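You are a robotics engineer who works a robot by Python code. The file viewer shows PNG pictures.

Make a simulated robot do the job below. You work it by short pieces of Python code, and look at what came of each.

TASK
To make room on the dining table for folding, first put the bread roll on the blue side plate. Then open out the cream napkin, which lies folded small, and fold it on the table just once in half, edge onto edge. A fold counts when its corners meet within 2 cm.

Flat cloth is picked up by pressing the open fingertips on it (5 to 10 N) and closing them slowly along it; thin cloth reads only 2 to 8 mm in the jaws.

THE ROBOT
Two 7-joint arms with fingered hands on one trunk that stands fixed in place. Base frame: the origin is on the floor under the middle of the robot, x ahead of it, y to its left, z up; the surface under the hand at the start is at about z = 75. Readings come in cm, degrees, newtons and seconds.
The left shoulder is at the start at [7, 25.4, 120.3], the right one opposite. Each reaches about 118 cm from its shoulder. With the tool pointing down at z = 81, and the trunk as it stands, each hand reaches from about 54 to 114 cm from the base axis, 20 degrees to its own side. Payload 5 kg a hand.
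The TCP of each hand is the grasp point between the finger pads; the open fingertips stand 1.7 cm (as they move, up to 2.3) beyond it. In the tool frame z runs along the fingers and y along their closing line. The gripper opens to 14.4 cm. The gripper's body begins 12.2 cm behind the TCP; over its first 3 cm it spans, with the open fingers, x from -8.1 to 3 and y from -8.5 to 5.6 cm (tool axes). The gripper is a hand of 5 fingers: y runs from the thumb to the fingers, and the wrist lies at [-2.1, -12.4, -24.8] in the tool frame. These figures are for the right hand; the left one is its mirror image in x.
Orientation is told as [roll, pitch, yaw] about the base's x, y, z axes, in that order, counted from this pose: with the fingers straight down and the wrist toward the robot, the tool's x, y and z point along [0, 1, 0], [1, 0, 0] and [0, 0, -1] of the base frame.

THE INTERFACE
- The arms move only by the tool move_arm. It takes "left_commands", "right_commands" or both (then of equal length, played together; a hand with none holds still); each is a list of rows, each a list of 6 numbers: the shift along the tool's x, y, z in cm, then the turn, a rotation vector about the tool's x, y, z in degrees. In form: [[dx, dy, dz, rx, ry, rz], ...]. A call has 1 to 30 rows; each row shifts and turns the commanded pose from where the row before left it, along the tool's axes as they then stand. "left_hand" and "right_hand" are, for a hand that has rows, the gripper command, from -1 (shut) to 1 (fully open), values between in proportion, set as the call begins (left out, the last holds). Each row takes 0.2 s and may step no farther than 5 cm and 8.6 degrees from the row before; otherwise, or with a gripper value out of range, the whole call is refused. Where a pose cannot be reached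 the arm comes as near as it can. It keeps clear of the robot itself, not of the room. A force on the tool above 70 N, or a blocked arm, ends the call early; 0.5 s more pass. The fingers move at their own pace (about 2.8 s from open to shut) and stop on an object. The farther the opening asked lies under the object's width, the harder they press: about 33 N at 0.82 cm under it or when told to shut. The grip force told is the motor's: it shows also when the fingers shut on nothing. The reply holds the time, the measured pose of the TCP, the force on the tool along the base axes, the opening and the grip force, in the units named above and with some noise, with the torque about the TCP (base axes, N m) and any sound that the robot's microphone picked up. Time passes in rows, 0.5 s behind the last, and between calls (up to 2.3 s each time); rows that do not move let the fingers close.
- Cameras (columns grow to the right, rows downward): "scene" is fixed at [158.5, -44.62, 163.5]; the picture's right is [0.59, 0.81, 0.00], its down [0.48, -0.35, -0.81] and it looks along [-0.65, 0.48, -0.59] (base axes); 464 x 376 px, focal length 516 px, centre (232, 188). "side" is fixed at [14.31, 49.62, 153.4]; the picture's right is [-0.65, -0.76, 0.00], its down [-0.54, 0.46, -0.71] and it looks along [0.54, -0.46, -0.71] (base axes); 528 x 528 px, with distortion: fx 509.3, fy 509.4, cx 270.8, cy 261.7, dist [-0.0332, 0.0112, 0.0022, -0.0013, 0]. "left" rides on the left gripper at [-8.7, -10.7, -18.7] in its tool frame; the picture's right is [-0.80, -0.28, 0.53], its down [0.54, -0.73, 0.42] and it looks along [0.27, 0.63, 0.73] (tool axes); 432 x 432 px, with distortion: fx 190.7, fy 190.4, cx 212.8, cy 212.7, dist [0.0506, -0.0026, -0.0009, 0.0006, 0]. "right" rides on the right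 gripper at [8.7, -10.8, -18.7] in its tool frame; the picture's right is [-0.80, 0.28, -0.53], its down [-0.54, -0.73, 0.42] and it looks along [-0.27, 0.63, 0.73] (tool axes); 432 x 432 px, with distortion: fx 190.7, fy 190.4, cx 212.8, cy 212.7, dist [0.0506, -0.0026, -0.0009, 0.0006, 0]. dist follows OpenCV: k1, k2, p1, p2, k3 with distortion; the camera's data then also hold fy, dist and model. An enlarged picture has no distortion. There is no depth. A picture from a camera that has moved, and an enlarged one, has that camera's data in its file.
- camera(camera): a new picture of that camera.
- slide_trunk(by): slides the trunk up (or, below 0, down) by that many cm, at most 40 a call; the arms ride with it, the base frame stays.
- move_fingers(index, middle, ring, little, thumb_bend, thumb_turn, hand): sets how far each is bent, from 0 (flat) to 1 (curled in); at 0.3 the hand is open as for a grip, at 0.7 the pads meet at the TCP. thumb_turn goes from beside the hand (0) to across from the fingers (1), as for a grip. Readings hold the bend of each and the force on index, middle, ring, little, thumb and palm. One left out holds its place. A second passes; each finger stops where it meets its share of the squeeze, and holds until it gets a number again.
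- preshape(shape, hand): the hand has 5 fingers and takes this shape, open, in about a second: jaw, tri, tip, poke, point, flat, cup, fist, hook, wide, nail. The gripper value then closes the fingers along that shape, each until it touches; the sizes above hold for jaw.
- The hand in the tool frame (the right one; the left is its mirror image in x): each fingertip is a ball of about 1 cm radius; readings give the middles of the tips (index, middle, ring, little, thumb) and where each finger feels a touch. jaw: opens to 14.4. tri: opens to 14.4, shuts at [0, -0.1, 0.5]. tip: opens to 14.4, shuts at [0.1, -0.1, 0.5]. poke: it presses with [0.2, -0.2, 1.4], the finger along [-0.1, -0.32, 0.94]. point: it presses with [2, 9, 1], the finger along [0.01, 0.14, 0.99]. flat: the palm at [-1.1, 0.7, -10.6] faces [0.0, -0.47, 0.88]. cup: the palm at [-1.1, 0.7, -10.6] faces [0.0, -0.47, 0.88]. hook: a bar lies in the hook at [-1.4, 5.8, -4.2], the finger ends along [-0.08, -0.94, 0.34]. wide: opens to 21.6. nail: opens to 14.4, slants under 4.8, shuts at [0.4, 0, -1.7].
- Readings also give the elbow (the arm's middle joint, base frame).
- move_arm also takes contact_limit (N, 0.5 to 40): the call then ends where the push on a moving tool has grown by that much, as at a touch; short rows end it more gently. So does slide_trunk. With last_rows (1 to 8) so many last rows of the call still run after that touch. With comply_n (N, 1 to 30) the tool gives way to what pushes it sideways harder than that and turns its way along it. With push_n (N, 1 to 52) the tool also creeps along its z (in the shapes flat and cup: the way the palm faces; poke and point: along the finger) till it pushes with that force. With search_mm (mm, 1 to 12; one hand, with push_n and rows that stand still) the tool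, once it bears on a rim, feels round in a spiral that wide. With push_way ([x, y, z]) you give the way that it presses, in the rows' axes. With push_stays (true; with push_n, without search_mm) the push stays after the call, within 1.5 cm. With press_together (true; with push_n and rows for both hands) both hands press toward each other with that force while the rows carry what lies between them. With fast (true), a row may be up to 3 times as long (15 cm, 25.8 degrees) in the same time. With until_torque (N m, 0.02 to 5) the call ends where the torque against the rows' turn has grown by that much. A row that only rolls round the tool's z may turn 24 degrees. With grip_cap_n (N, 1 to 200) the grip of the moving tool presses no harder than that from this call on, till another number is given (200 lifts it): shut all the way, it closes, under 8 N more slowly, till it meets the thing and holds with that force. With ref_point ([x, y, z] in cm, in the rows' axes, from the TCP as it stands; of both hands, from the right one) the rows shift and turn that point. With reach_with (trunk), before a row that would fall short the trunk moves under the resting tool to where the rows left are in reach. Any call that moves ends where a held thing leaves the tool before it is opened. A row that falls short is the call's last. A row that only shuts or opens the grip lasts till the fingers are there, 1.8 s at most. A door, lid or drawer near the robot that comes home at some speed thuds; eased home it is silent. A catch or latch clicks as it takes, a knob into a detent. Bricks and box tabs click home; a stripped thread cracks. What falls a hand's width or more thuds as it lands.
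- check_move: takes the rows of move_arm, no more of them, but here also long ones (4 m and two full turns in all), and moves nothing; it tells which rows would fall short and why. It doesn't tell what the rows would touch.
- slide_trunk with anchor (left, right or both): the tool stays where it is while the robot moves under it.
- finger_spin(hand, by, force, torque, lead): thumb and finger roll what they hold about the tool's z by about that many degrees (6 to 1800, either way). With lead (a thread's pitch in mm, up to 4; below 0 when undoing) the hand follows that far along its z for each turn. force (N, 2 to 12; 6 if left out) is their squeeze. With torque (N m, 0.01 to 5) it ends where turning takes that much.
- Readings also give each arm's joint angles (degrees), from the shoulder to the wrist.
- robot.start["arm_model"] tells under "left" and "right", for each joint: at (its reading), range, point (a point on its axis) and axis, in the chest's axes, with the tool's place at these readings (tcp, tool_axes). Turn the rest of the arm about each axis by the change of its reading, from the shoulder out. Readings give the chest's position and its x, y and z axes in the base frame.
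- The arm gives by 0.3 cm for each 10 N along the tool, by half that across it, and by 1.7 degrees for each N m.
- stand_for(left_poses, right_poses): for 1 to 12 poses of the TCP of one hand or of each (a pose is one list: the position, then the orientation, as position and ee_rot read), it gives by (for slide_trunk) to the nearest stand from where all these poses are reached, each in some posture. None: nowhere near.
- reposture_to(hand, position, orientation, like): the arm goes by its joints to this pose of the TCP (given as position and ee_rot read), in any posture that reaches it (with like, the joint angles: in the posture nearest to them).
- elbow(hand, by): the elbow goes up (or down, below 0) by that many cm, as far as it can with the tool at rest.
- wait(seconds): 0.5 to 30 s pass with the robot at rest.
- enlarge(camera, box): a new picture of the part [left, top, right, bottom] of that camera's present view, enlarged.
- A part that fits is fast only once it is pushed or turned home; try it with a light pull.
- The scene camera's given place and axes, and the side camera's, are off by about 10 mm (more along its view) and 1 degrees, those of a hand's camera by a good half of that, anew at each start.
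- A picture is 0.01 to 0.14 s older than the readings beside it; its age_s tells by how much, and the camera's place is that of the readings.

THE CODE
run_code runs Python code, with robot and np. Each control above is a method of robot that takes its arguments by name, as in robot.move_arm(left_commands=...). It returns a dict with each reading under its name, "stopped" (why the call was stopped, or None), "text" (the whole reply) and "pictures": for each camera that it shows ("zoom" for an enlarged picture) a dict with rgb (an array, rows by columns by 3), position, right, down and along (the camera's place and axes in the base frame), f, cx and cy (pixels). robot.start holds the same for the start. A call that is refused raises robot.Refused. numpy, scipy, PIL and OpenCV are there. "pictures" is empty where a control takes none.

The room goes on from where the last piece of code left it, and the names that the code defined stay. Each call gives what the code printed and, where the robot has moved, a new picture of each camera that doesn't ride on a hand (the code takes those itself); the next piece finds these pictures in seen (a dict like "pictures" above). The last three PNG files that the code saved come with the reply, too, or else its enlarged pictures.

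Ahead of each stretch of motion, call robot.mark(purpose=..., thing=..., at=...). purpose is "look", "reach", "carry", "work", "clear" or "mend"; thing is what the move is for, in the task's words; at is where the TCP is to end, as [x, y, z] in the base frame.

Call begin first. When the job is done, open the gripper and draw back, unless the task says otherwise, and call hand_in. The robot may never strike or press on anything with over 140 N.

Request:
begin()

```text
The code runs in /workdir/runs/start0.
t: 0.0
left_position: [63.98, 42.19, 97.5]
left_ee_rot: [0.1, 0.1, 0.0]
left_ft_force: [1.0, -1.1, -0.3]
left_wrist_torque: [-0.01, 0.02, -0.03]
left_opening: 14.38
left_gripper_force: 0.1
left_shape: jaw
left_bend: [0.3, 0.3, 0.3, 0.3, 0.3, 0.97]
left_finger forces: [0.1, 0.0, 0.1, 0.0, 0.1, 0.0]
left_fingertips: [[-0.97, 8.05, 0.5], [1.64, 8.26, 0.58], [3.87, 8.31, 0.04], [6.04, 7.98, -2.63], [0.04, -8.34, 0.22]]
left_joint angles: [25.4, 57.8, -5.8, 125.0, 53.6, -93.7, 32.0]
left_elbow: [20.91, 64.67, 99.07]
right_position: [84.45, -17.12, 93.11]
right_ee_rot: [-0.2, 0.1, 0.0]
right_ft_force: [-0.3, 0.2, 1.1]
right_wrist_torque: [0.01, 0.01, 0.01]
right_opening: 14.37
right_gripper_force: 0.1
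right_shape: jaw
right_bend: [0.3, 0.3, 0.3, 0.3, 0.3, 0.97]
right_finger forces: [0.0, 0.1, 0.1, 0.0, 0.1, 0.1]
right_fingertips: [[0.93, 8.0, 0.45], [-1.6, 8.25, 0.59], [-3.94, 8.28, 0.0], [-6.04, 8.01, -2.69], [-0.07, -8.28, 0.37]]
right_joint angles: [44.3, 9.3, -16.6, 97.4, 11.1, -101.3, 17.9]
right_elbow: [41.69, -31.78, 89.27]
trunk travel left (down, up): [-30.0, 64.0]
chest position: [0.75, 0.27, 120.33]
chest axes: [[1.0, 0.0, -0.0054], [0.0, 1.0, -0.0016], [0.0054, 0.0016, 1.0]]
at 0 s; pictures: scene, side
```

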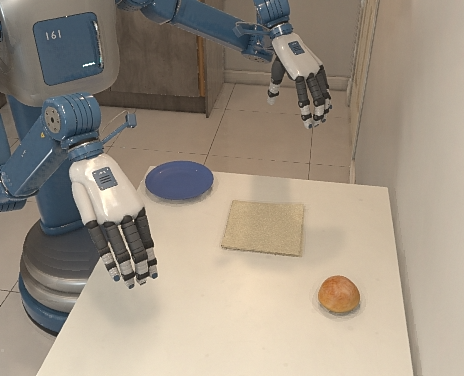

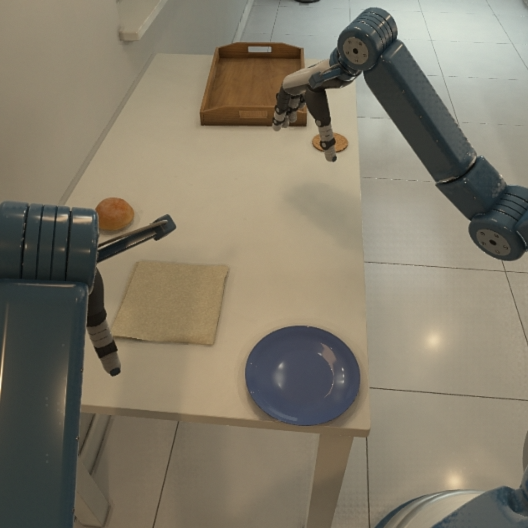

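```python
import numpy as np, cv2
from PIL import Image
print(robot.start.keys())
for k,v in robot.start['pictures'].items():
    print(k,{a:(b if a!='rgb' else b.shape) for a,b in v.items()})
print(robot.start['arm_model'])
z1=robot.enlarge(camera='scene',box=[205,175,325,275])
z2=robot.enlarge(camera='side',box=[100,235,250,365])
for z in (z1,z2):
    print({a:(b if a!='rgb' else b.shape) for a,b in z['pictures']['zoom'].items()})
```

```text
dict_keys(['stopped', 'text', 't', 'left_position', 'left_ee_rot', 'left_ft_force', 'left_wrist_torque', 'left_opening', 'left_gripper_force', 'left_shape', 'left_bend', 'left_finger forces', 'left_fingertips', 'left_joint angles', 'left_elbow', 'right_position', 'right_ee_rot', 'right_ft_force', 'right_wrist_torque', 'right_opening', 'right_gripper_force', 'right_shape', 'right_bend', 'right_finger forces', 'right_fingertips', 'right_joint angles', 'right_elbow', 'trunk travel left (down, up)', 'chest position', 'chest axes', 'pictures', 'arm_model'])
scene {'position': array([158.5 , -44.62, 163.5 ]), 'right': array([0.5898, 0.8076, 0.    ]), 'down': array([ 0.4782, -0.3493, -0.8058]), 'along': array([-0.6507,  0.4753, -0.5922]), 'f': 516.5, 'cx': 232.0, 'cy': 188.0, 'age_s': 0.048, 'rgb': (376, 464, 3)}
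right {'position': array([ 73.65,  -8.3 , 111.94]), 'right': array([ 0.2851, -0.7955,  0.5347]), 'down': array([-0.726 , -0.5435, -0.4215]), 'along': array([ 0.6259, -0.268 , -0.7324]), 'f': 190.7, 'cx': 212.8, 'cy': 212.7, 'fy': 190.4, 'dist': array([ 0.0506, -0.0026, -0.0009,  0.0006,  0.    ]), 'model': 'radial', 'age_s': 0.036, 'rgb': (432, 432, 3)}
left {'position': array([ 53.46,  33.58, 116.13]), 'right': array([-0.2852, -0.7966, -0.5331]), 'down': array([-0.7264,  0.5425, -0.4221]), 'along': array([ 0.6254,  0.2668, -0.7332]), 'f': 190.7, 'cx': 212.8, 'cy': 212.7, 'fy': 190.4, 'dist': array([ 0.0506, -0.0026, -0.0009,  0.0006,  0.    ]), 'model': 'radial', 'age_s': 0.022, 'rgb': (432, 432, 3)}
side {'position': array([ 14.31,  49.62, 153.4 ]), 'right': array([-0.646 , -0.7633,  0.    ]), 'down': array([-0.5393,  0.4564, -0.7077]), 'along': array([ 0.5402, -0.4572, -0.7065]), 'f': 509.3, 'cx': 270.8, 'cy': 261.7, 'fy': 509.4, 'dist': array([-0.0332,  0.0112,  0.0022, -0.0013,  0.    ]), 'model': 'radial', 'age_s': 0.041, 'rgb': (528, 528, 3)}
{'left': {'at': [25.44, 57.82, -5.78, 124.99, 53.61, -93.7, 32.0], 'range': [[-66.0, 170.0], [-23.0, 147.0], [-147.0, 147.0], [2.0, 144.0], [-164.0, 164.0], [-115.0, 115.0], [-172.0, 172.0]], 'point': [[6.35, 16.97, 0.11], [6.35, 25.18, 0.12], [9.6, 37.07, -6.6], [20.46, 64.63, -21.02], [31.75, 59.63, -13.86], [50.31, 44.06, 2.75], [53.66, 44.07, -1.61]], 'axis': [[0.0, -1.0, -0.0016], [0.9007, -0.0007, 0.4344], [-0.2314, -0.8471, 0.4784], [0.2751, -0.5286, -0.803], [-0.6318, 0.5302, -0.5654], [-0.4201, -0.8473, -0.325], [-0.6092, -0.002, 0.793]], 'slides': [False, False, False, False, False, False, False], 'tcp': [62.97, 41.99, -21.96], 'tool_axes': [[-0.0002, 1.0, 0.0025], [1.0, 0.0001, 0.0093], [0.0093, 0.0025, -1.0]]}, 'right':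 {'at': [44.29, 9.31, -16.63, 97.36, 11.13, -101.32, 17.88], 'range': [[-66.0, 170.0], [-23.0, 147.0], [-147.0, 147.0], [2.0, 144.0], [-164.0, 164.0], [-115.0, 115.0], [-172.0, 172.0]], 'point': [[6.35, -17.36, 0.05], [6.35, -25.57, 0.04], [16.08, -27.82, -9.83], [41.29, -32.09, -30.61], [52.6, -28.39, -22.75], [70.82, -19.58, -1.45], [74.17, -19.57, -5.81]], 'axis': [[0.0, -1.0, -0.0016], [-0.7121, 0.0011, -0.7021], [0.6929, -0.1606, -0.7029], [0.095, -0.9461, 0.3097], [0.6202, 0.2996, 0.725], [0.2435, -0.9521, 0.1851], [0.6095, 0.0017, -0.7928]], 'slides': [False, False, False, False, False, False, False], 'tcp': [83.49, -17.4, -26.15], 'tool_axes': [[-0.0001, 1.0, 0.0021], [1.0, 0.0001, 0.0096], [0.0096, 0.0021, -1.0]]}}
{'position': array([158.5 , -44.62, 163.5 ]), 'right': array([0.5898, 0.8076, 0.    ]), 'down': array([ 0.4782, -0.3493, -0.8058]), 'along': array([-0.6507,  0.4753, -0.5922]), 'f': 1942.1, 'cx': 107.9, 'cy': 48.9, 'age_s': 0.048, 'rgb': (376, 464, 3)}
{'position': array([ 14.31,  49.62, 153.4 ]), 'right': array([-0.646 , -0.7633,  0.    ]), 'down': array([-0.5393,  0.4564, -0.7077]), 'along': array([ 0.5402, -0.4572, -0.7065]), 'f': 1787.9, 'cx': 600.9, 'cy': 129.6, 'age_s': 0.041, 'rgb': (528, 528, 3)}
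at 0 s; pictures: 002_zoom.png, 003_zoom.png
```

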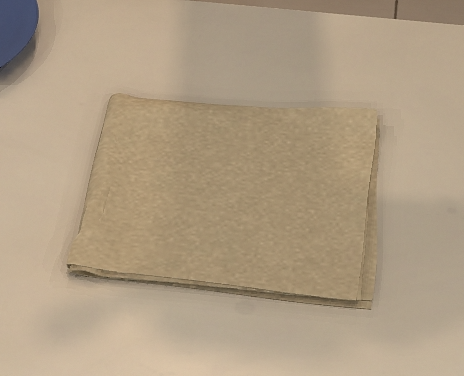

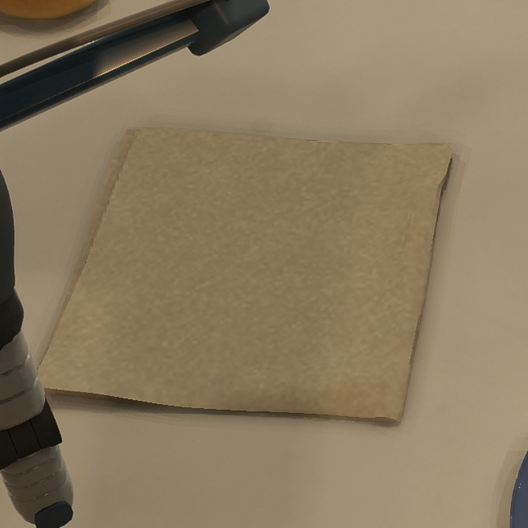

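```python
import os
def ray(p,u,v):
    if 'dist' in p and p.get('dist') is not None:
        K=np.array([[p['f'],0,p['cx']],[0,p.get('fy',p['f']),p['cy']],[0,0,1.]])
        x,y=cv2.undistortPoints(np.array([[[u,v]]],float),K,np.array(p['dist'],float))[0,0]
    else:
        x=(u-p['cx'])/p['f'];y=(v-p['cy'])/p.get('fy',p['f'])
    d=np.array(p['along'])+x*np.array(p['right'])+y*np.array(p['down'])
    return np.array(p['position'],float),d/np.linalg.norm(d)
def onz(p,u,v,z=75.):
    o,d=ray(p,u,v);return o+d*(z-o[2])/d[2]
def proj(p,P):
    P=np.array(P,float)-p['position']
    c=np.array([P@p['right'],P@p['down'],P@p['along']])
    K=np.array([[p['f'],0,p['cx']],[0,p.get('fy',p['f']),p['cy']],[0,0,1.]])
    d=np.array(p['dist'],float) if p.get('dist') is not None else np.zeros(5)
    return cv2.projectPoints(c.reshape(1,1,3),np.zeros(3),np.zeros(3),K,d)[0][0,0]
def tri(*obs):
    A=np.zeros((3,3));b=np.zeros(3);R=[]
    for p,u,v in obs:
        o,d=ray(p,u,v);M=np.eye(3)-np.outer(d,d);A+=M;b+=M@o;R.append((o,M))
    X=np.linalg.solve(A,b)
    return X,[round(float(np.linalg.norm(M@(X-o))),2) for o,M in R]
np.set_printoptions(precision=2,suppress=True)
S0=robot.start['pictures']
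zs=z1['pictures']['zoom'];zd=z2['pictures']['zoom']
for n,a,b in [('A',(112,95),(402,420)),('B',(378,113),(42,390)),('C',(359,299),(135,128)),('D',(68,265),(452,145))]:
    print(n,onz(zs,*a,75.5),onz(zd,*b,75.5),tri((zs,*a),(zd,*b)))
print('roll',tri((S0['scene'],339,294),(S0['side'],114,214)))
print('plate',tri((S0['scene'],179.5,180),(S0['side'],303,374)))
print('table scene',[onz(S0['scene'],*q) for q in [(148,166),(388,187),(412,375),(38,375)]])
print('table side',[onz(S0['side'],*q) for q in [(369,430),(82,406),(155,54),(356,60),(70,215)]])
def save(p,name,scale=1,crop=None):
    im=Image.fromarray(p['rgb'] if isinstance(p,dict) else p)
    if crop: im=im.crop(crop)
    if scale!=1: im=im.resize((int(im.width*scale),int(im.height*scale)),Image.BICUBIC)
    im.save(name)
a=robot.enlarge(camera='scene',box=[215,228,265,268])['pictures']['zoom']
b=robot.enlarge(camera='scene',box=[265,225,315,265])['pictures']['zoom']
save(a,'a.png',2);save(b,'b.png',2)
save(np.hstack([S0['left']['rgb'],S0['right']['rgb']]),'c.png',1.5)
```

```text
A [66.65 22.85 75.5 ] [64.05 21.35 75.5 ] (array([65.27, 22.19, 74.83]), [1.35, 1.35])
B [79.87 37.31 75.5 ] [78.16 34.98 75.5 ] (array([79.34, 35.99, 75.33]), [1.38, 1.38])
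C [93.65 22.99 75.5 ] [92.56 21.07 75.5 ] (array([93.32, 21.88, 75.56]), [1.07, 1.07])
D [79.83  9.56 75.5 ] [78.74  7.02 75.5 ] (array([79.3 ,  8.27, 75.75]), [1.36, 1.36])
roll (array([109.2 ,  19.01,  77.44]), [1.19, 1.19])
plate (array([49.13, 14.52, 76.02]), [1.39, 1.39])
table scene [array([36.83, 12.3 , 75.  ]), array([87.55, 63.25, 75.  ]), array([131.27,  18.48,  75.  ]), array([ 88.51, -40.06,  75.  ])]
table side [array([34.01, 11.8 , 75.  ]), array([68.51, 45.86, 75.  ]), array([186.12, -39.17,  75.  ]), array([133.95, -92.57,  75.  ]), array([117.75,  25.5 ,  75.  ])]
at 0 s; pictures: a.png, b.png, c.png
```

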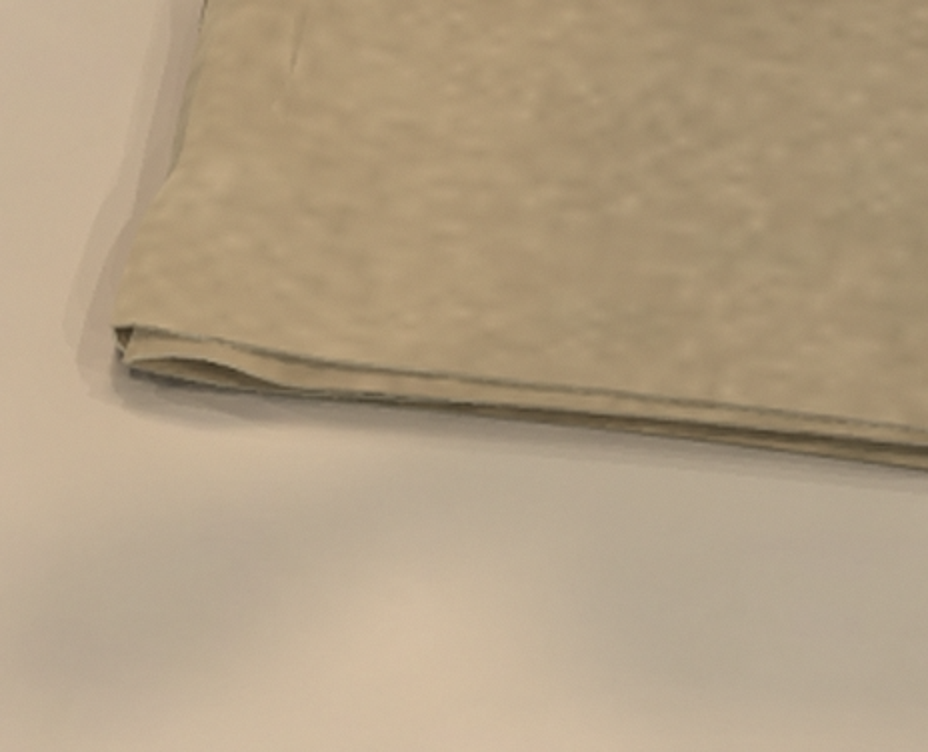

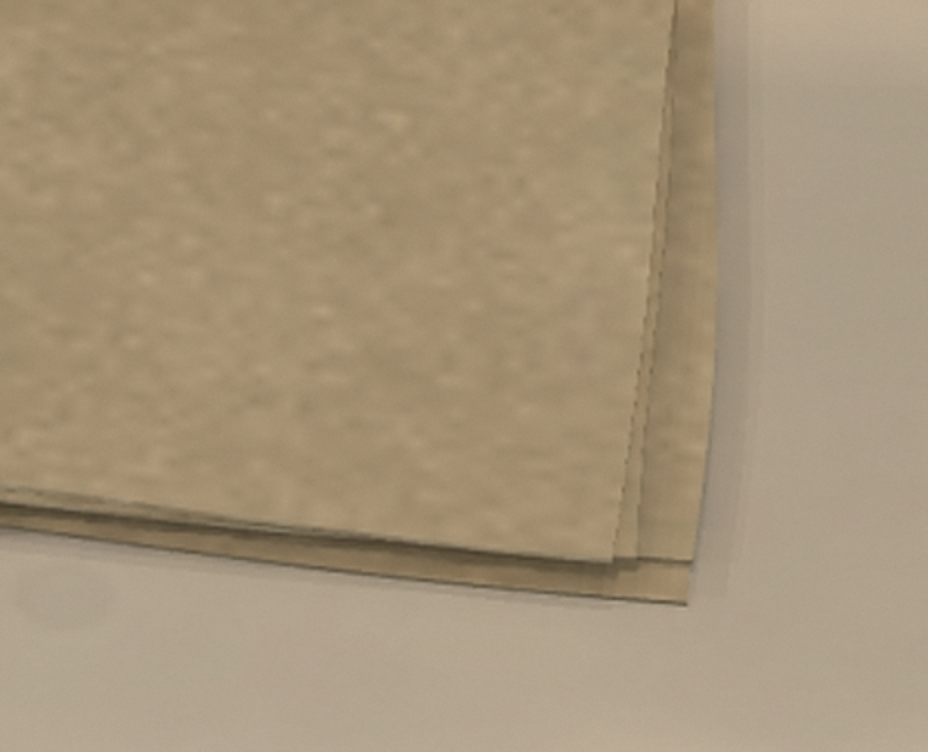

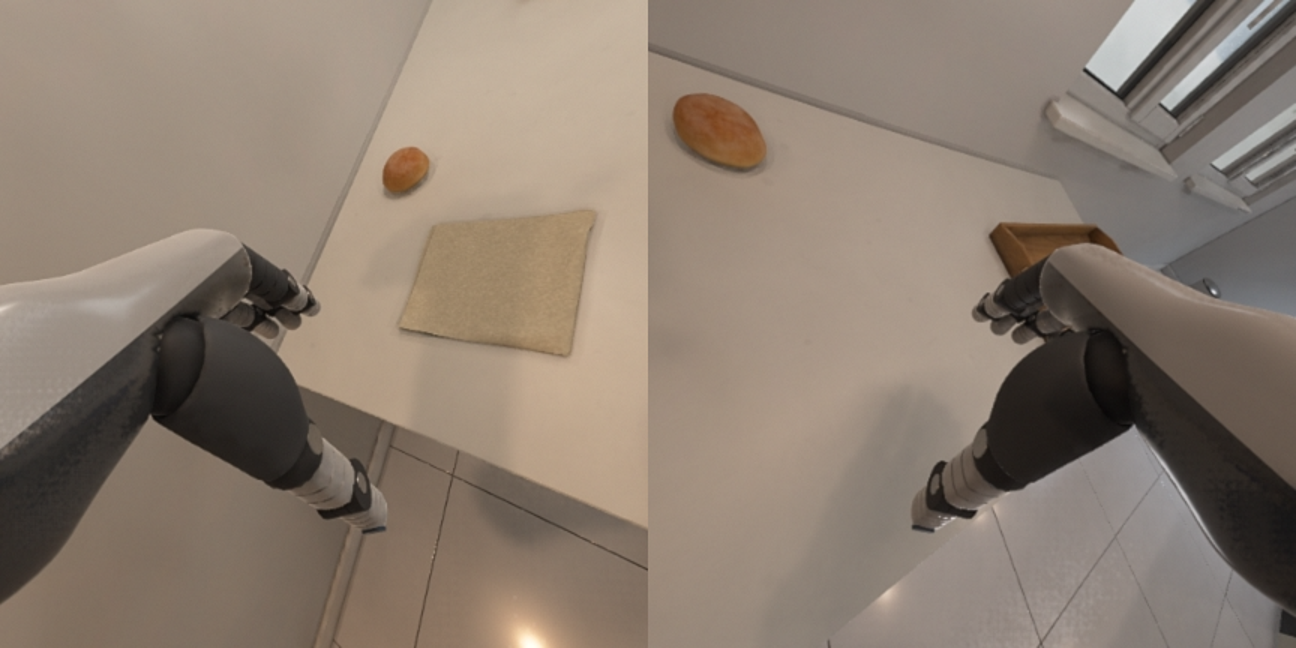

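```python
def zoom(cam,box):
    return robot.enlarge(camera=cam,box=[int(round(x)) for x in box])['pictures']['zoom']
l1=zoom('left',[255,120,410,275])
l2=zoom('left',[255,185,325,255])
l3=zoom('left',[335,190,405,260])
save(l1,'a.png',2);save(l2,'b.png',2);save(l3,'c.png',2)
```

```text
at 0 s; pictures: a.png, b.png, c.png
```

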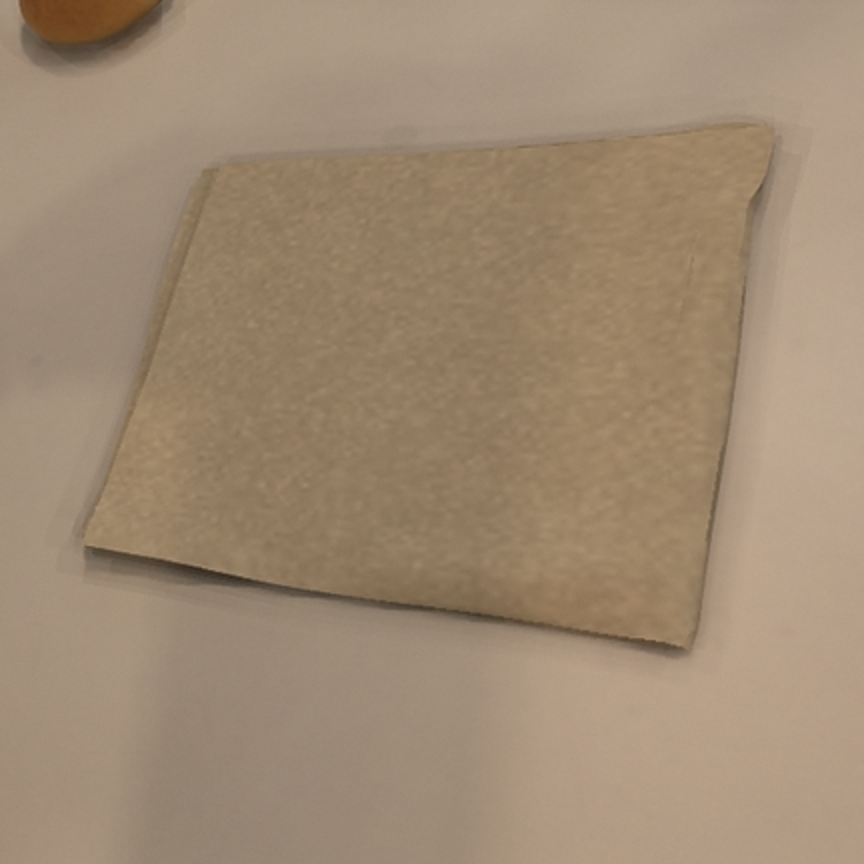

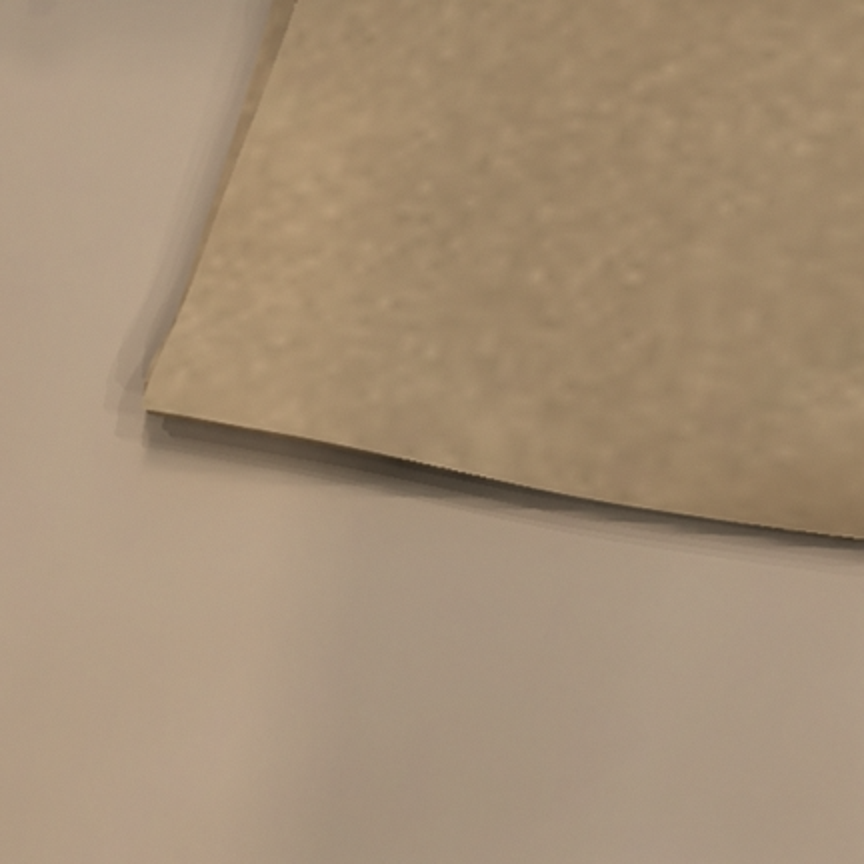

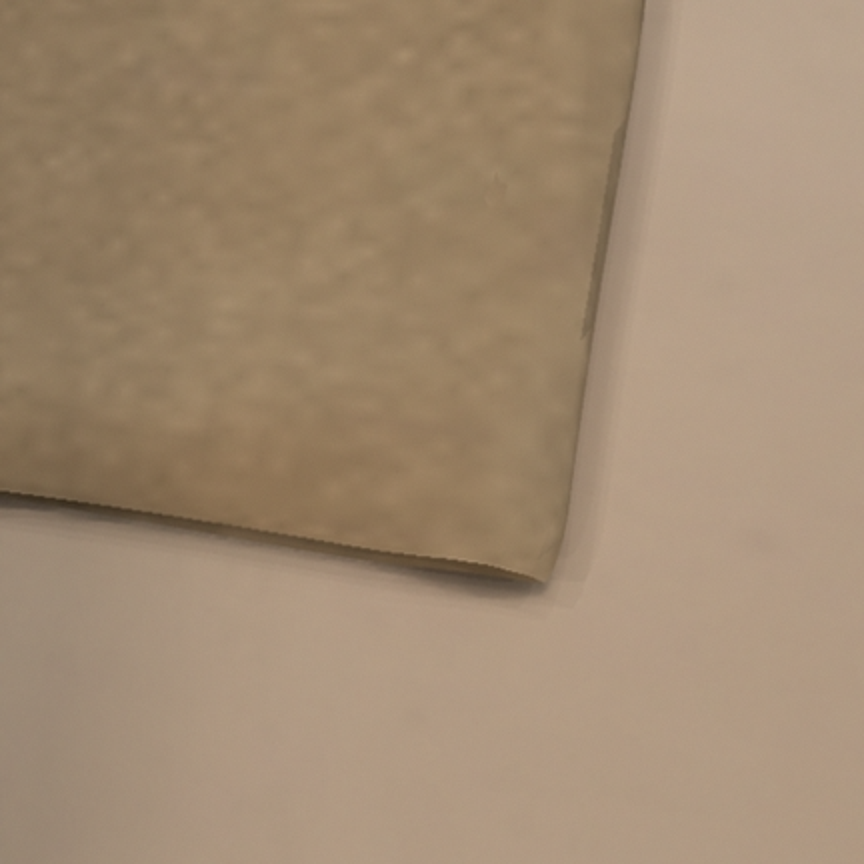

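```python
r1=zoom('scene',[300,263,380,328]); r2=zoom('side',[70,170,158,258]); r3=zoom('left',[235,78,307,150]); r4=zoom('right',[8,48,88,128])
def pad(p,h=528,w=528):
    im=p['rgb'] if isinstance(p,dict) else p
    o=np.zeros((h,w,3),np.uint8);o[:im.shape[0],:im.shape[1]]=im;return o
save(np.vstack([np.hstack([pad(r1),pad(r2)]),np.hstack([pad(r3),pad(r4)])]),'a.png')
p1=zoom('scene',[135,145,225,218]);p2=zoom('side',[235,305,385,455])
save(np.hstack([pad(p1),pad(p2)]),'b.png')
n1=zoom('scene',[215,185,265,225]);n2=zoom('scene',[270,187,320,227])
save(np.hstack([pad(n1),pad(n2)]),'c.png')
```

```text
at 0 s; pictures: a.png, b.png, c.png
```

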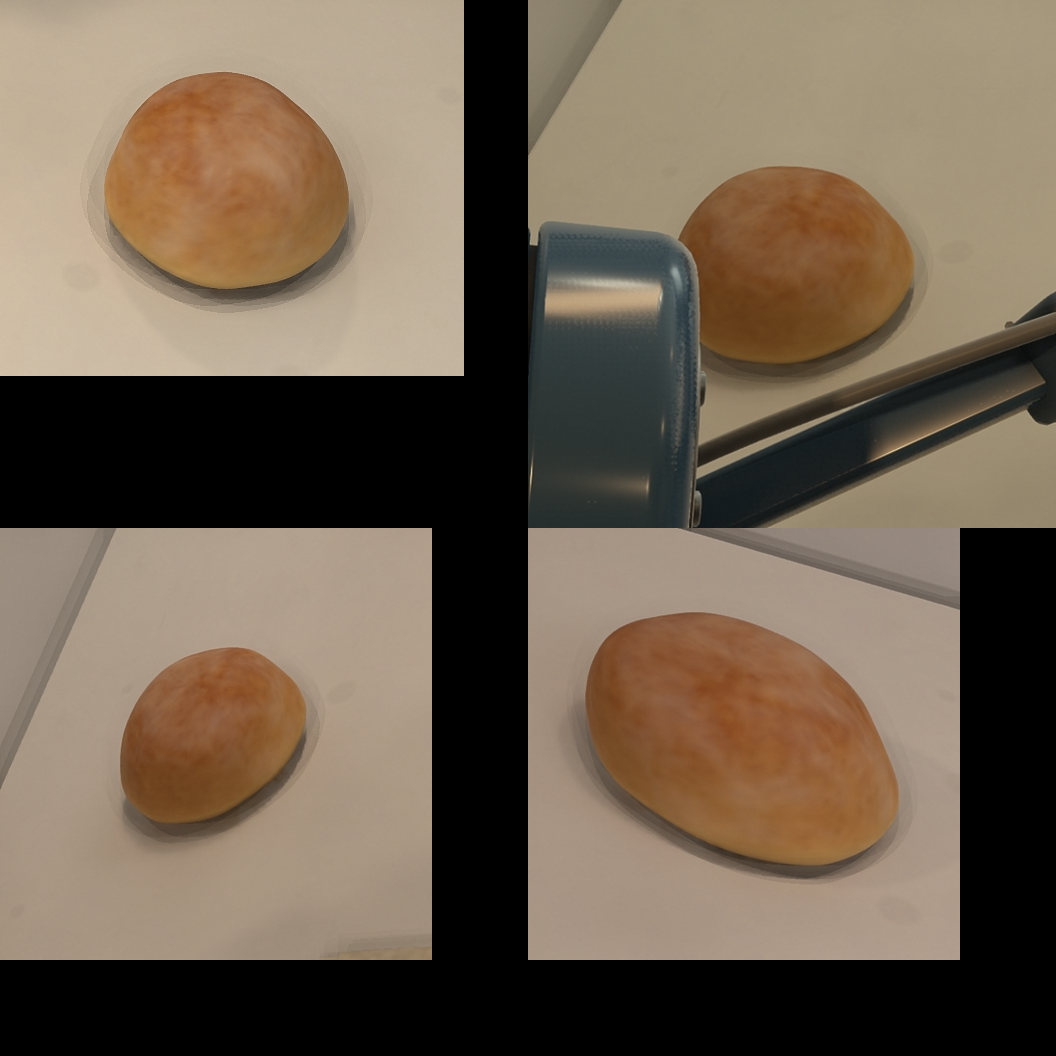

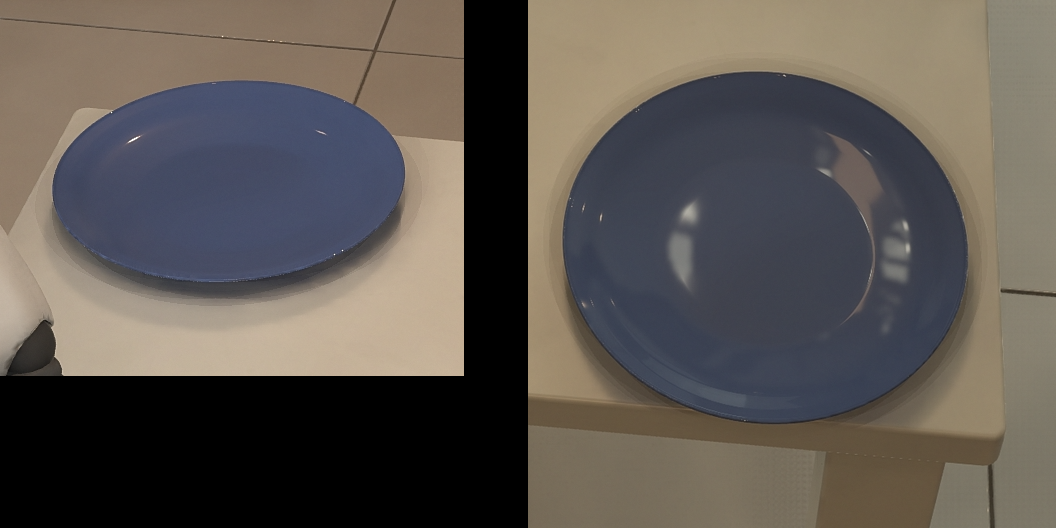

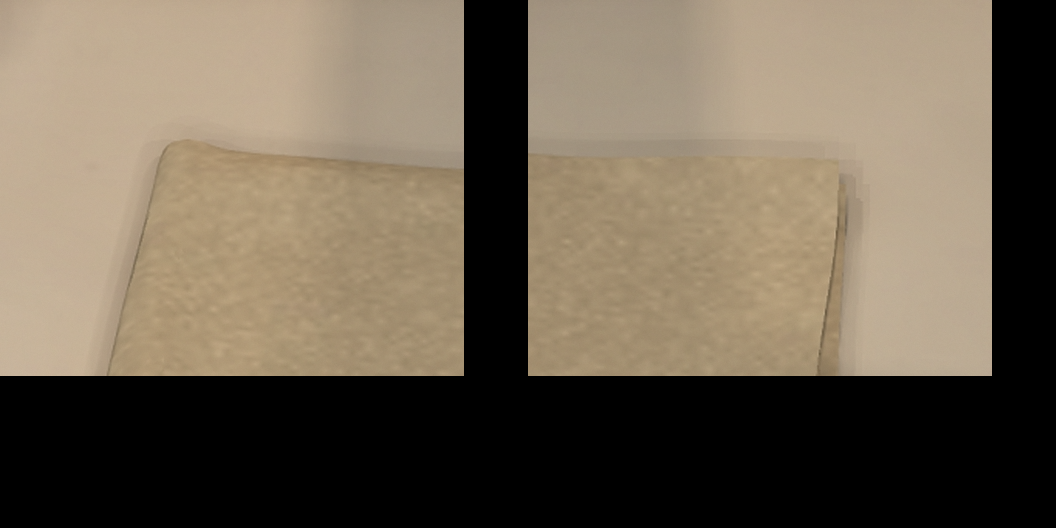

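```python
from scipy.spatial.transform import Rotation as Rot
R0=np.array([[0,1,0],[1,0,0],[0,0,-1.]]).T
def Rof(e): return Rot.from_euler('xyz',e,degrees=True).as_matrix()@R0
def eul(R): return Rot.from_matrix(R@R0.T).as_euler('xyz',degrees=True)
def tips(r,h): return np.array(r[h+'_position'])+np.array(r[h+'_fingertips'])@Rof(r[h+'_ee_rot']).T
def draw(p,pts,col=(255,0,0),rad=3,im=None):
    im=p['rgb'].copy() if im is None else im
    for P in pts:
        q=proj(p,P); cv2.circle(im,(int(round(q[0])),int(round(q[1]))),rad,col,1)
    return im
st=robot.start
f1=zoom('scene',[92,235,172,300]);f2=zoom('scene',[255,72,335,137]);f3=zoom('side',[262,85,350,173]);f4=zoom('side',[70,305,158,393])
T=np.vstack([tips(st,'left'),tips(st,'right')]);print(T)
save(np.vstack([np.hstack([pad(draw(f1,T),400),pad(draw(f2,T),400)]),np.hstack([pad(draw(f3,T)),pad(draw(f4,T))])]),'a.png')
for f in (f1,f2,f3,f4): print([tuple(proj(f,P).round(0)) for P in T])
```

```text
[[ 72.03  41.22  96.98]
 [ 72.24  43.83  96.91]
 [ 72.29  46.06  97.45]
 [ 71.96  48.23 100.13]
 [ 55.64  42.23  97.29]
 [ 92.45 -16.19  92.64]
 [ 92.7  -18.72  92.51]
 [ 92.73 -21.06  93.11]
 [ 92.46 -23.15  95.81]
 [ 76.17 -17.19  92.75]]
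[(np.float64(1212.0), np.float64(-660.0)), (np.float64(1257.0), np.float64(-673.0)), (np.float64(1294.0), np.float64(-697.0)), (np.float64(1329.0), np.float64(-764.0)), (np.float64(1003.0), np.float64(-802.0)), (np.float64(325.0), np.float64(201.0)), (np.float64(260.0), np.float64(241.0)), (np.float64(193.0), np.float64(260.0)), (np.float64(118.0), np.float64(224.0)), (np.float64(83.0), np.float64(-50.0))]
[(np.float64(269.0), np.float64(283.0)), (np.float64(314.0), np.float64(270.0)), (np.float64(351.0), np.float64(246.0)), (np.float64(386.0), np.float64(178.0)), (np.float64(60.0), np.float64(140.0)), (np.float64(-618.0), np.float64(1144.0)), (np.float64(-683.0), np.float64(1184.0)), (np.float64(-750.0), np.float64(1203.0)), (np.float64(-825.0), np.float64(1167.0)), (np.float64(-860.0), np.float64(893.0))]
[(np.float64(-1190.0), np.float64(1254.0)), (np.float64(-1294.0), np.float64(1303.0)), (np.float64(-1392.0), np.float64(1333.0)), (np.float64(-1518.0), np.float64(1313.0)), (np.float64(-918.0), np.float64(1702.0)), (np.float64(47.0), np.float64(290.0)), (np.float64(93.0), np.float64(268.0)), (np.float64(138.0), np.float64(234.0)), (np.float64(185.0), np.float64(156.0)), (np.float64(365.0), np.float64(463.0))]
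[(np.float64(-50.0), np.float64(-56.0)), (np.float64(-155.0), np.float64(-6.0)), (np.float64(-253.0), np.float64(24.0)), (np.float64(-380.0), np.float64(4.0)), (np.float64(223.0), np.float64(395.0)), (np.float64(1193.0), np.float64(-1024.0)), (np.float64(1239.0), np.float64(-1046.0)), (np.float64(1284.0), np.float64(-1080.0)), (np.float64(1331.0), np.float64(-1159.0)), (np.float64(1512.0), np.float64(-850.0))]
at 0 s; pictures: a.png
```

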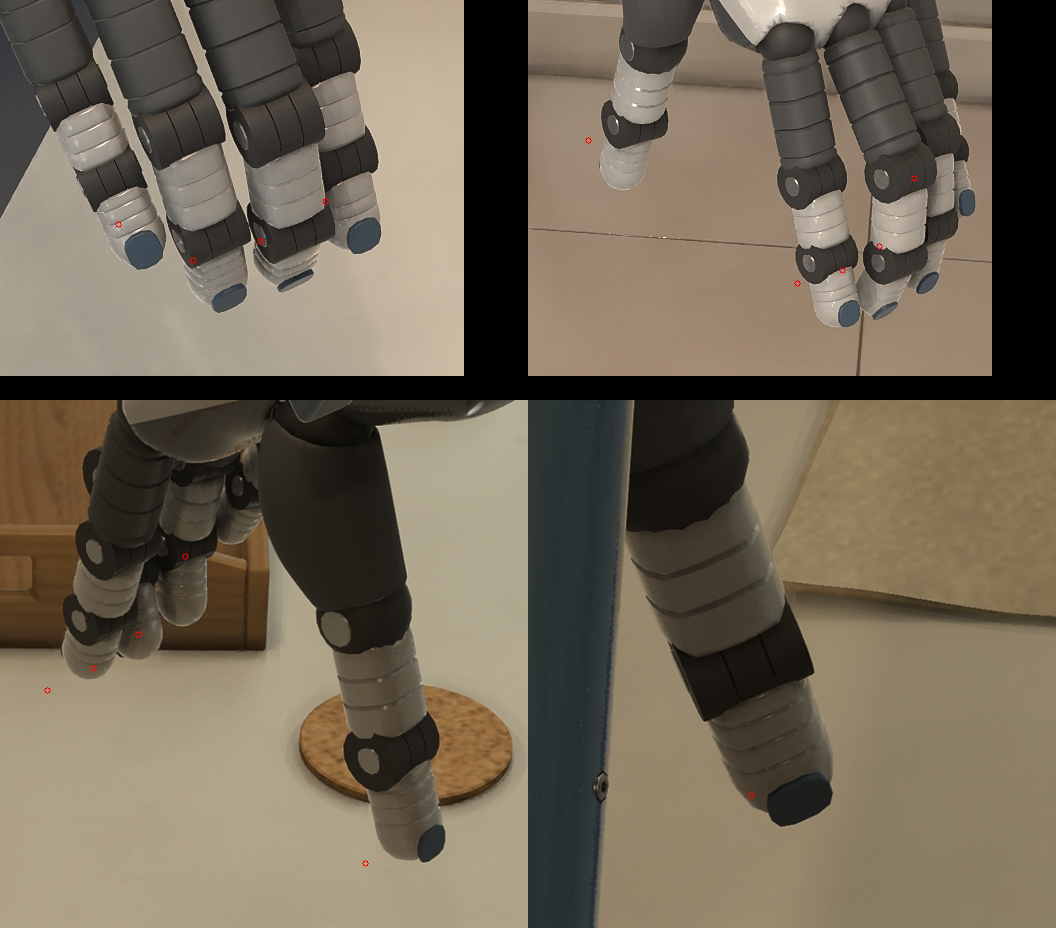

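```python
from scipy.optimize import least_squares
CAL={c:np.zeros(6) for c in ('scene','side','left','right')}
HC={'left':dict(right=[-0.80,-0.28,0.53],down=[0.54,-0.73,0.42],along=[0.27,0.63,0.73]),}
# correction is in the camera's nominal full-frame axes; enlarged pictures keep axes if same 'along'
for nm,p,b in (('l1',l1,S0['left']),('zd',zd,S0['side']),('r4',r4,S0['right'])): print(nm,p['along'],b['along'],p['right'],b['right'])
```

```text
l1 [ 0.63  0.27 -0.73] [ 0.63  0.27 -0.73] [-0.29 -0.8  -0.53] [-0.29 -0.8  -0.53]
zd [ 0.54 -0.46 -0.71] [ 0.54 -0.46 -0.71] [-0.65 -0.76  0.  ] [-0.65 -0.76  0.  ]
r4 [ 0.63 -0.27 -0.73] [ 0.63 -0.27 -0.73] [ 0.29 -0.8   0.53] [ 0.29 -0.8   0.53]
at 0 s; pictures: none, as the robot has not moved
```

```python
def cor(p,cam,c=None):
    c=CAL[cam] if c is None else c
    M=np.array([p['right'],p['down'],p['along']],float).T
    U,_,Vt=np.linalg.svd(M);M=U@Vt
    M2=M@Rot.from_rotvec(np.radians(c[3:])).as_matrix()
    q=dict(p);q['position']=np.array(p['position'])+M@c[:3];q['right'],q['down'],q['along']=M2.T
    return q
TL=tips(st,'left');TR=tips(st,'right')
KNOWN=[('scene',f1,TR[0],(352,226)),('scene',f1,TR[1],(283,262)),('scene',f1,TR[2],(218,283)),('scene',f1,TR[3],(138,240)),
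('scene',f2,TL[0],(307,305)),('scene',f2,TL[1],(351,298)),('scene',f2,TL[2],(388,272)),('scene',f2,TL[4],(94,168)),
('side',f3,TR[0],(88,254)),('side',f3,TR[1],(136,235)),('side',f3,TR[2],(182,202)),('side',f3,TR[3],(235,122)),('side',f3,TR[4],(408,428)),('side',f4,TL[4],(252,368))]
LM={'S1':(True,[('scene',r1,(81,276)),('side',r2,(428,252)),('left',r3,(341,164)),('right',r4,(371,382))]),
'S3':(True,[('scene',zs,(245,306)),('side',zd,(262,125)),('left',l1,(200,66.5))]),
'B':(False,[('scene',n2,(838-528,160)),('side',zd,(42,390)),('left',l1,(43,273)),('left',l2,(73,205))]),
'C':(False,[('scene',b,(612/2,562/2)),('side',zd,(135,128)),('left',l1,(109.5,84))]),
'D':(False,[('scene',a,(115/2,327/2)),('side',zd,(452,145)),('left',l1,(387,63.5))]),
'A':(False,[('scene',n1,(170,146)),('side',zd,(402,420)),('left',l1,(345,325))])}
# b was overwritten by the loop above: retake
LM['C'][1][0]=('scene',zoom('scene',[265,225,315,265]),(306,281))
cams=['scene','side','left','right']
def fit(ztab=None):
    names=list(LM)
    X0=[tri(*[(p,*uv) for c,p,uv in LM[n][1]])[0] for n in names]
    x0=np.concatenate([np.zeros(24),[75.],np.ravel(X0)])
    def res(x):
        C={c:x[6*i:6*i+6] for i,c in enumerate(cams)};zt=x[24];X=x[25:].reshape(-1,3);r=[]
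        for c in cams:
            s=np.array([.7,.7,1.2,.7,.7,.7])*(1 if c in('scene','side') else .55); r+=list(C[c]/s)
        r.append((zt-75)/1.0 if ztab is None else (zt-ztab)/0.05)
        def e(c,p,P,uv,s):
            q=cor(p,c,C[c]);d=np.linalg.norm(P-q['position'])
            return list((proj(q,P)-uv)/p['f']*d/s)
        for c,p,P,uv in KNOWN: r+=e(c,p,P,np.array(uv),.2)
        for n,P in zip(names,X):
            for c,p,uv in LM[n][1]: r+=e(c,p,P,np.array(uv),.1 if n!='A' else .3)
            if LM[n][0]: r.append((P[2]-zt)/.02)
        return np.array(r)
    s=least_squares(res,x0)
    for i,c in enumerate(cams): CAL[c]=s.x[6*i:6*i+6];print(c,CAL[c])
    print('zt',s.x[24],'cost',s.cost,'max',np.abs(s.fun).max())
    out=dict(zip(names,s.x[25:].reshape(-1,3)));print(out);return out
LP=fit()
```

```text
scene [ 0.19  0.16  0.62  0.54 -0.7  -0.4 ]
side [-0.15 -0.06  0.55 -0.57 -0.69 -0.11]
left [-0.28 -0.1   0.47 -0.04 -0.48 -0.75]
right [ 0.19 -0.55 -0.4   0.45  0.07  0.34]
zt 75.290415071805 cost 24.055782436536468 max 2.5937484364705643
{'S1': array([106.61,  14.09,  75.29]), 'S3': array([87.58, 16.7 , 75.29]), 'B': array([77.51, 36.77, 76.26]), 'C': array([91.69, 22.84, 75.68]), 'D': array([78.06,  9.21, 75.92]), 'A': array([64.05, 22.85, 75.35])}
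at 0 s; pictures: 021_zoom.png
```

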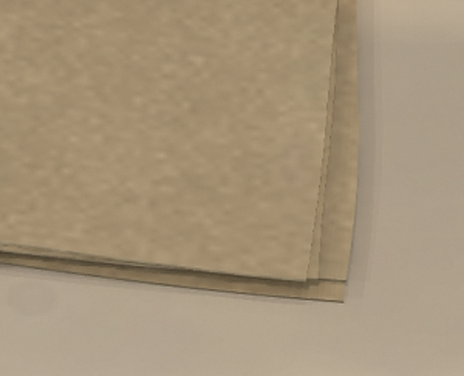

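```python
def projN(p,P):
    P=np.asarray(P,float).reshape(-1,3)-p['position']
    c=P@np.array([p['right'],p['down'],p['along']]).T
    x=c[:,0]/c[:,2];y=c[:,1]/c[:,2]
    if p.get('dist') is not None:
        k1,k2,p1_,p2_,k3=p['dist'];r2_=x*x+y*y;f_=1+k1*r2_+k2*r2_**2+k3*r2_**3
        x,y=x*f_+2*p1_*x*y+p2_*(r2_+2*x*x),y*f_+p1_*(r2_+2*y*y)+2*p2_*x*y
    o=np.c_[x*p['f']+p['cx'],y*p.get('fy',p['f'])+p['cy']];o[c[:,2]<=0]=-1e4
    return o
def rollmask(p):
    h=cv2.cvtColor(p['rgb'],cv2.COLOR_RGB2HSV);m=((h[...,1]>100)&(h[...,0]<25)).astype(np.uint8)
    n,l,s,_=cv2.connectedComponentsWithStats(m);k=1+np.argmax(s[1:,4]);m=(l==k).astype(np.uint8)
    c=cv2.convexHull(np.argwhere(m)[:,::-1].astype(np.int32));o=np.zeros_like(m);cv2.fillConvexPoly(o,c,1);return o
g=np.stack(np.meshgrid(np.arange(98,118,.25),np.arange(10,30,.25),np.arange(75.2,84,.25),indexing='ij'),-1).reshape(-1,3)
ok=np.ones(len(g),bool)
for c,p in (('scene',r1),('left',r3),('right',r4),('side',r2)):
    m=rollmask(p)
    if c=='side': m[200:370,140:180]=1
    uv=projN(cor(p,c),g).round().astype(int);ins=(uv[:,0]>=0)&(uv[:,1]>=0)&(uv[:,0]<m.shape[1])&(uv[:,1]<m.shape[0])
    o=np.zeros(len(g),bool);o[ins]=m[uv[ins,1],uv[ins,0]]>0;ok&=o
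G=g[ok]
for z in np.arange(75.2,82,.5):
    s=G[np.abs(G[:,2]-z)<.01]
    if len(s): print(round(z,1),s[:,:2].mean(0),np.ptp(s[:,0]),np.ptp(s[:,1]),np.ptp(s[:,:2]@[.707,-.707]).round(1),np.ptp(s[:,:2]@[.707,.707]).round(1))
def rim(p,c,z):
    h=p['rgb'].astype(int);m=((h[...,2]-h[...,0])>12).astype(np.uint8)
    n,l,s,_=cv2.connectedComponentsWithStats(m);k=1+np.argmax(s[1:,4]);m=(l==k)
    hu=cv2.convexHull(np.argwhere(m)[:,::-1].astype(np.int32))[:,0]
    P=np.array([onz(cor(p,c),*q,z) for q in hu])[:,:2]
    s=np.linalg.lstsq(np.c_[2*P,np.ones(len(P))],(P**2).sum(1),rcond=None)[0];return s[:2],np.sqrt(s[2]+s[:2]@s[:2]).round(2)
for z in (76,77,78): print(z,rim(p1,'scene',z),rim(p2,'side',z))
def top(p,cam,x=(30,135),y=(-45,65),z=75.3,s=8,grid=10):
    xs=np.arange(x[1],x[0],-1/s);ys=np.arange(y[1],y[0],-1/s)
    X,Y=np.meshgrid(xs,ys,indexing='ij');uv=projN(cor(p,cam),np.c_[X.ravel(),Y.ravel(),np.full(X.size,z)]).astype(np.float32)
    im=cv2.remap(p['rgb'],uv[:,0].reshape(X.shape),uv[:,1].reshape(X.shape),cv2.INTER_CUBIC)
    if grid:
        for gx in range(int(np.ceil(x[0]/grid))*grid,int(x[1])+1,grid):
            r=int((x[1]-gx)*s);cv2.putText(im,str(gx),(2,r-2),0,.4,(255,0,0),1)
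            for gy in range(int(np.ceil(y[0]/grid))*grid,int(y[1])+1,grid):
                cc=int((y[1]-gy)*s);cv2.drawMarker(im,(cc,r),(255,0,0),cv2.MARKER_CROSS,5,1)
        for gy in range(int(np.ceil(y[0]/grid))*grid,int(y[1])+1,grid):
            cv2.putText(im,str(gy),(int((y[1]-gy)*s)+2,12),0,.4,(255,0,0),1)
    return im
save(np.hstack([top(S0['scene'],'scene',x=(30,145),y=(-60,70),s=5),top(S0['side'],'side',x=(30,145),y=(-60,70),s=5)]),'a.png')
```

```text
75.2 [107.7   20.76] 7.25 7.75 7.1 8.5
75.7 [107.59  20.61] 8.0 8.0 8.1 8.8
76.2 [107.54  20.51] 8.5 8.5 8.7 9.2
76.7 [107.57  20.43] 9.25 9.0 8.8 9.0
77.2 [107.6   20.47] 9.5 9.0 8.7 9.0
77.7 [107.62  20.49] 9.5 9.0 8.7 8.8
78.2 [107.64  20.5 ] 9.0 8.5 8.5 8.8
78.7 [107.55  20.4 ] 8.0 7.75 8.1 8.1
79.2 [107.46  20.35] 7.25 7.25 7.4 7.8
79.7 [107.32  20.25] 6.5 6.5 6.4 7.1
80.2 [107.12  20.15] 5.5 5.75 5.3 6.2
80.7 [106.91  20.06] 4.25 5.0 4.1 5.3
81.2 [106.68  19.98] 3.25 3.75 2.8 4.1
81.7 [106.46  19.92] 2.0 2.75 1.6 3.0
76 (array([47.06, 15.44]), np.float64(10.06)) (array([49.01, 14.57]), np.float64(9.99))
77 (array([48.34, 14.75]), np.float64(9.94)) (array([48.57, 15.03]), np.float64(9.86))
78 (array([49.62, 14.07]), np.float64(9.83)) (array([48.12, 15.48]), np.float64(9.73))
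at 0 s; pictures: a.png
```

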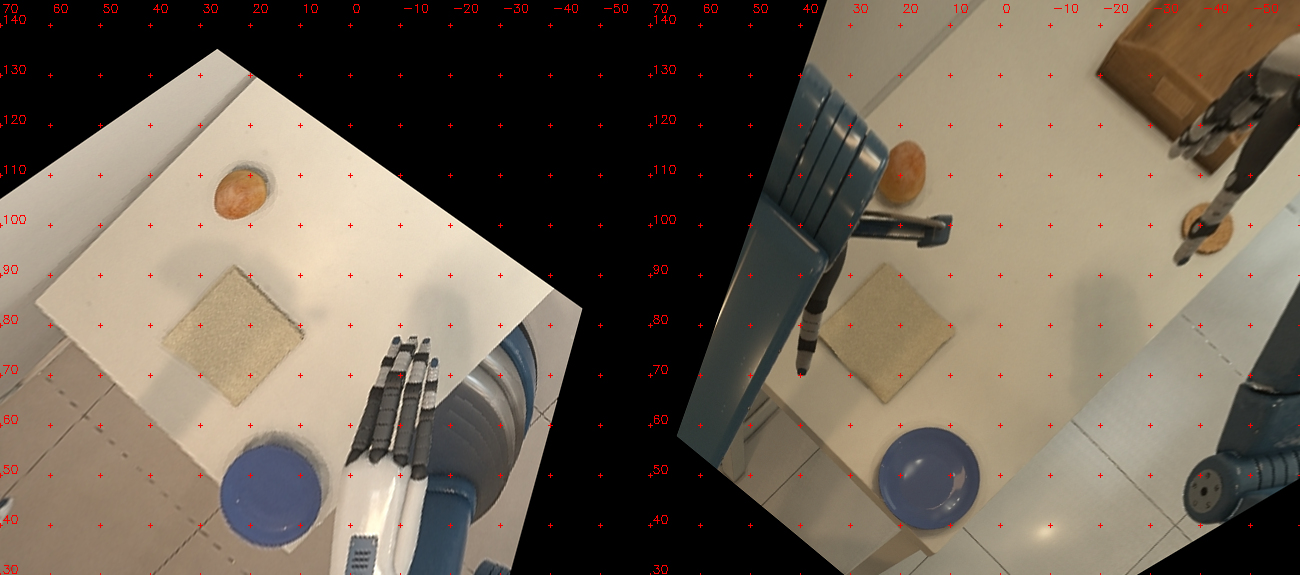

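```python
from scipy.interpolate import PchipInterpolator
from scipy.spatial.transform import Slerp
last=dict(st)
CMD={h:(np.array(st[h+'_position'],float),Rof(st[h+'_ee_rot'])) for h in ('left','right')}
def meas(h): return np.array(last[h+'_position'],float),Rof(last[h+'_ee_rot'])
def torows(start,poses):
    p,R=start;rows=[]
    for q,Q in poses:
        rows.append(list(R.T@(q-p))+list(np.degrees(Rot.from_matrix(R.T@Q).as_rotvec())));p,R=q,Q
    return [[float(x) for x in r] for r in rows]
def path(start,wps,n=None,v=4.0,w=7.0,ease=(True,True)):
    """smooth path through waypoints (pos, euler or matrix); returns poses per row"""
    P=[start[0]]+[np.array(x[0],float) for x in wps]
    Rs=[start[1]]
    for x in wps: Rs.append(Rs[-1] if x[1] is None else (np.array(x[1]) if np.ndim(x[1])==2 else Rof(x[1])))
    d=[max(np.linalg.norm(P[i+1]-P[i])/v,np.degrees(Rot.from_matrix(Rs[i].T@Rs[i+1]).magnitude())/w,1e-3) for i in range(len(P)-1)]
    s=np.r_[0,np.cumsum(d)];f=PchipInterpolator(s,np.array(P));sl=Slerp(s,Rot.from_matrix(np.array(Rs)))
    fixed=n is not None
    if n is None: n=max(2,int(np.ceil(s[-1]+sum(ease)*1.0)))
    while True:
        wt=np.ones(n)
        if n>=4:
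            if ease[0]: wt[0]=.35;wt[1]=.75
            if ease[1]: wt[-1]=.35;wt[-2]=min(wt[-2],.75)
        t=np.clip(np.cumsum(wt)/wt.sum()*s[-1],0,s[-1])
        poses=list(zip(f(t),sl(t).as_matrix()));r=np.array(torows(start,poses))
        if fixed or (np.linalg.norm(r[:,:3],axis=1).max()<4.9 and np.linalg.norm(r[:,3:],axis=1).max()<8.4): return poses
        n+=1
def show(r,hs=('left','right')):
    print('t',r.get('t'),'stopped',r.get('stopped'))
    for h in hs:
        print(' ',h,r[h+'_position'],r[h+'_ee_rot'],'F',r[h+'_ft_force'],'open',r[h+'_opening'],'grip',r[h+'_gripper_force'],'ff',r[h+'_finger forces'])
    for l in r['text'].split('\n'):
        if not l.startswith(('left_','right_','t:','chest','trunk')): print('  >',l)
def run(L=None,R=None,lh=None,rh=None,quiet=False,**kw):
    global last
    n=max(len(L or []),len(R or []));out=None
    for i in range(0,n,30):
        a={}
        for h,ps,g_ in (('left',L,lh),('right',R,rh)):
            if ps is None: continue
            ps=(list(ps)+[ps[-1]]*(n-len(ps)))[i:i+30]
            a[h+'_commands']=torows(CMD[h],ps)
            if g_ is not None: a[h+'_hand']=g_
            CMD[h]=ps[-1]
        out=robot.move_arm(**a,**kw);last=out
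        if out['stopped'] or 'push_n' in kw:
            for h,ps in (('left',L),('right',R)):
                if ps is not None: CMD[h]=meas(h)
        if out['stopped']: break
    if not quiet: show(out,[h for h,ps in (('left',L),('right',R)) if ps is not None])
    return out
def chk(L=None,R=None,startL=None,startR=None):
    a={}
    if L: a['left_commands']=torows(CMD['left'],[(np.array(p,float),Rof(e) if np.ndim(e)==1 else e) for p,e in L])
    if R: a['right_commands']=torows(CMD['right'],[(np.array(p,float),Rof(e) if np.ndim(e)==1 else e) for p,e in R])
    print(robot.check_move(**a)['text'])
def E(yaw,pitch=0,roll=0): return [roll,pitch,yaw]
print(Rof([0,-5,-15]))
for pit in (0,-3,-5):
    e=[0,pit,-15]
    print(pit);chk(L=[([100,23,92],e),([107.3,20,86],e),([107.3,20,78.1],e),([105,20,87],e),([75,17,90],[0,0,-30]),([48.5,15,86],[0,0,-45]),([48.5,15,79],[0,0,-45])])
```

```text
[[ 0.26  0.96  0.08]
 [ 0.97 -0.26 -0.02]
 [ 0.    0.09 -1.  ]]
0
every row is in reach
left fingertips at the last pose, as now bent (base frame): [[53.5, 8.6, 78.6], [55.4, 10.3, 78.5], [57.1, 11.9, 79.1], [58.4, 13.7, 81.7], [42.6, 20.9, 78.7]]
-3
every row is in reach
left fingertips at the last pose, as now bent (base frame): [[53.5, 8.6, 78.6], [55.4, 10.3, 78.5], [57.1, 11.9, 79.1], [58.4, 13.7, 81.7], [42.6, 20.9, 78.7]]
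-5
every row is in reach
left fingertips at the last pose, as now bent (base frame): [[53.5, 8.6, 78.6], [55.4, 10.3, 78.5], [57.1, 11.9, 79.1], [58.4, 13.7, 81.7], [42.6, 20.9, 78.7]]
at 0 s; pictures: scene, side
```

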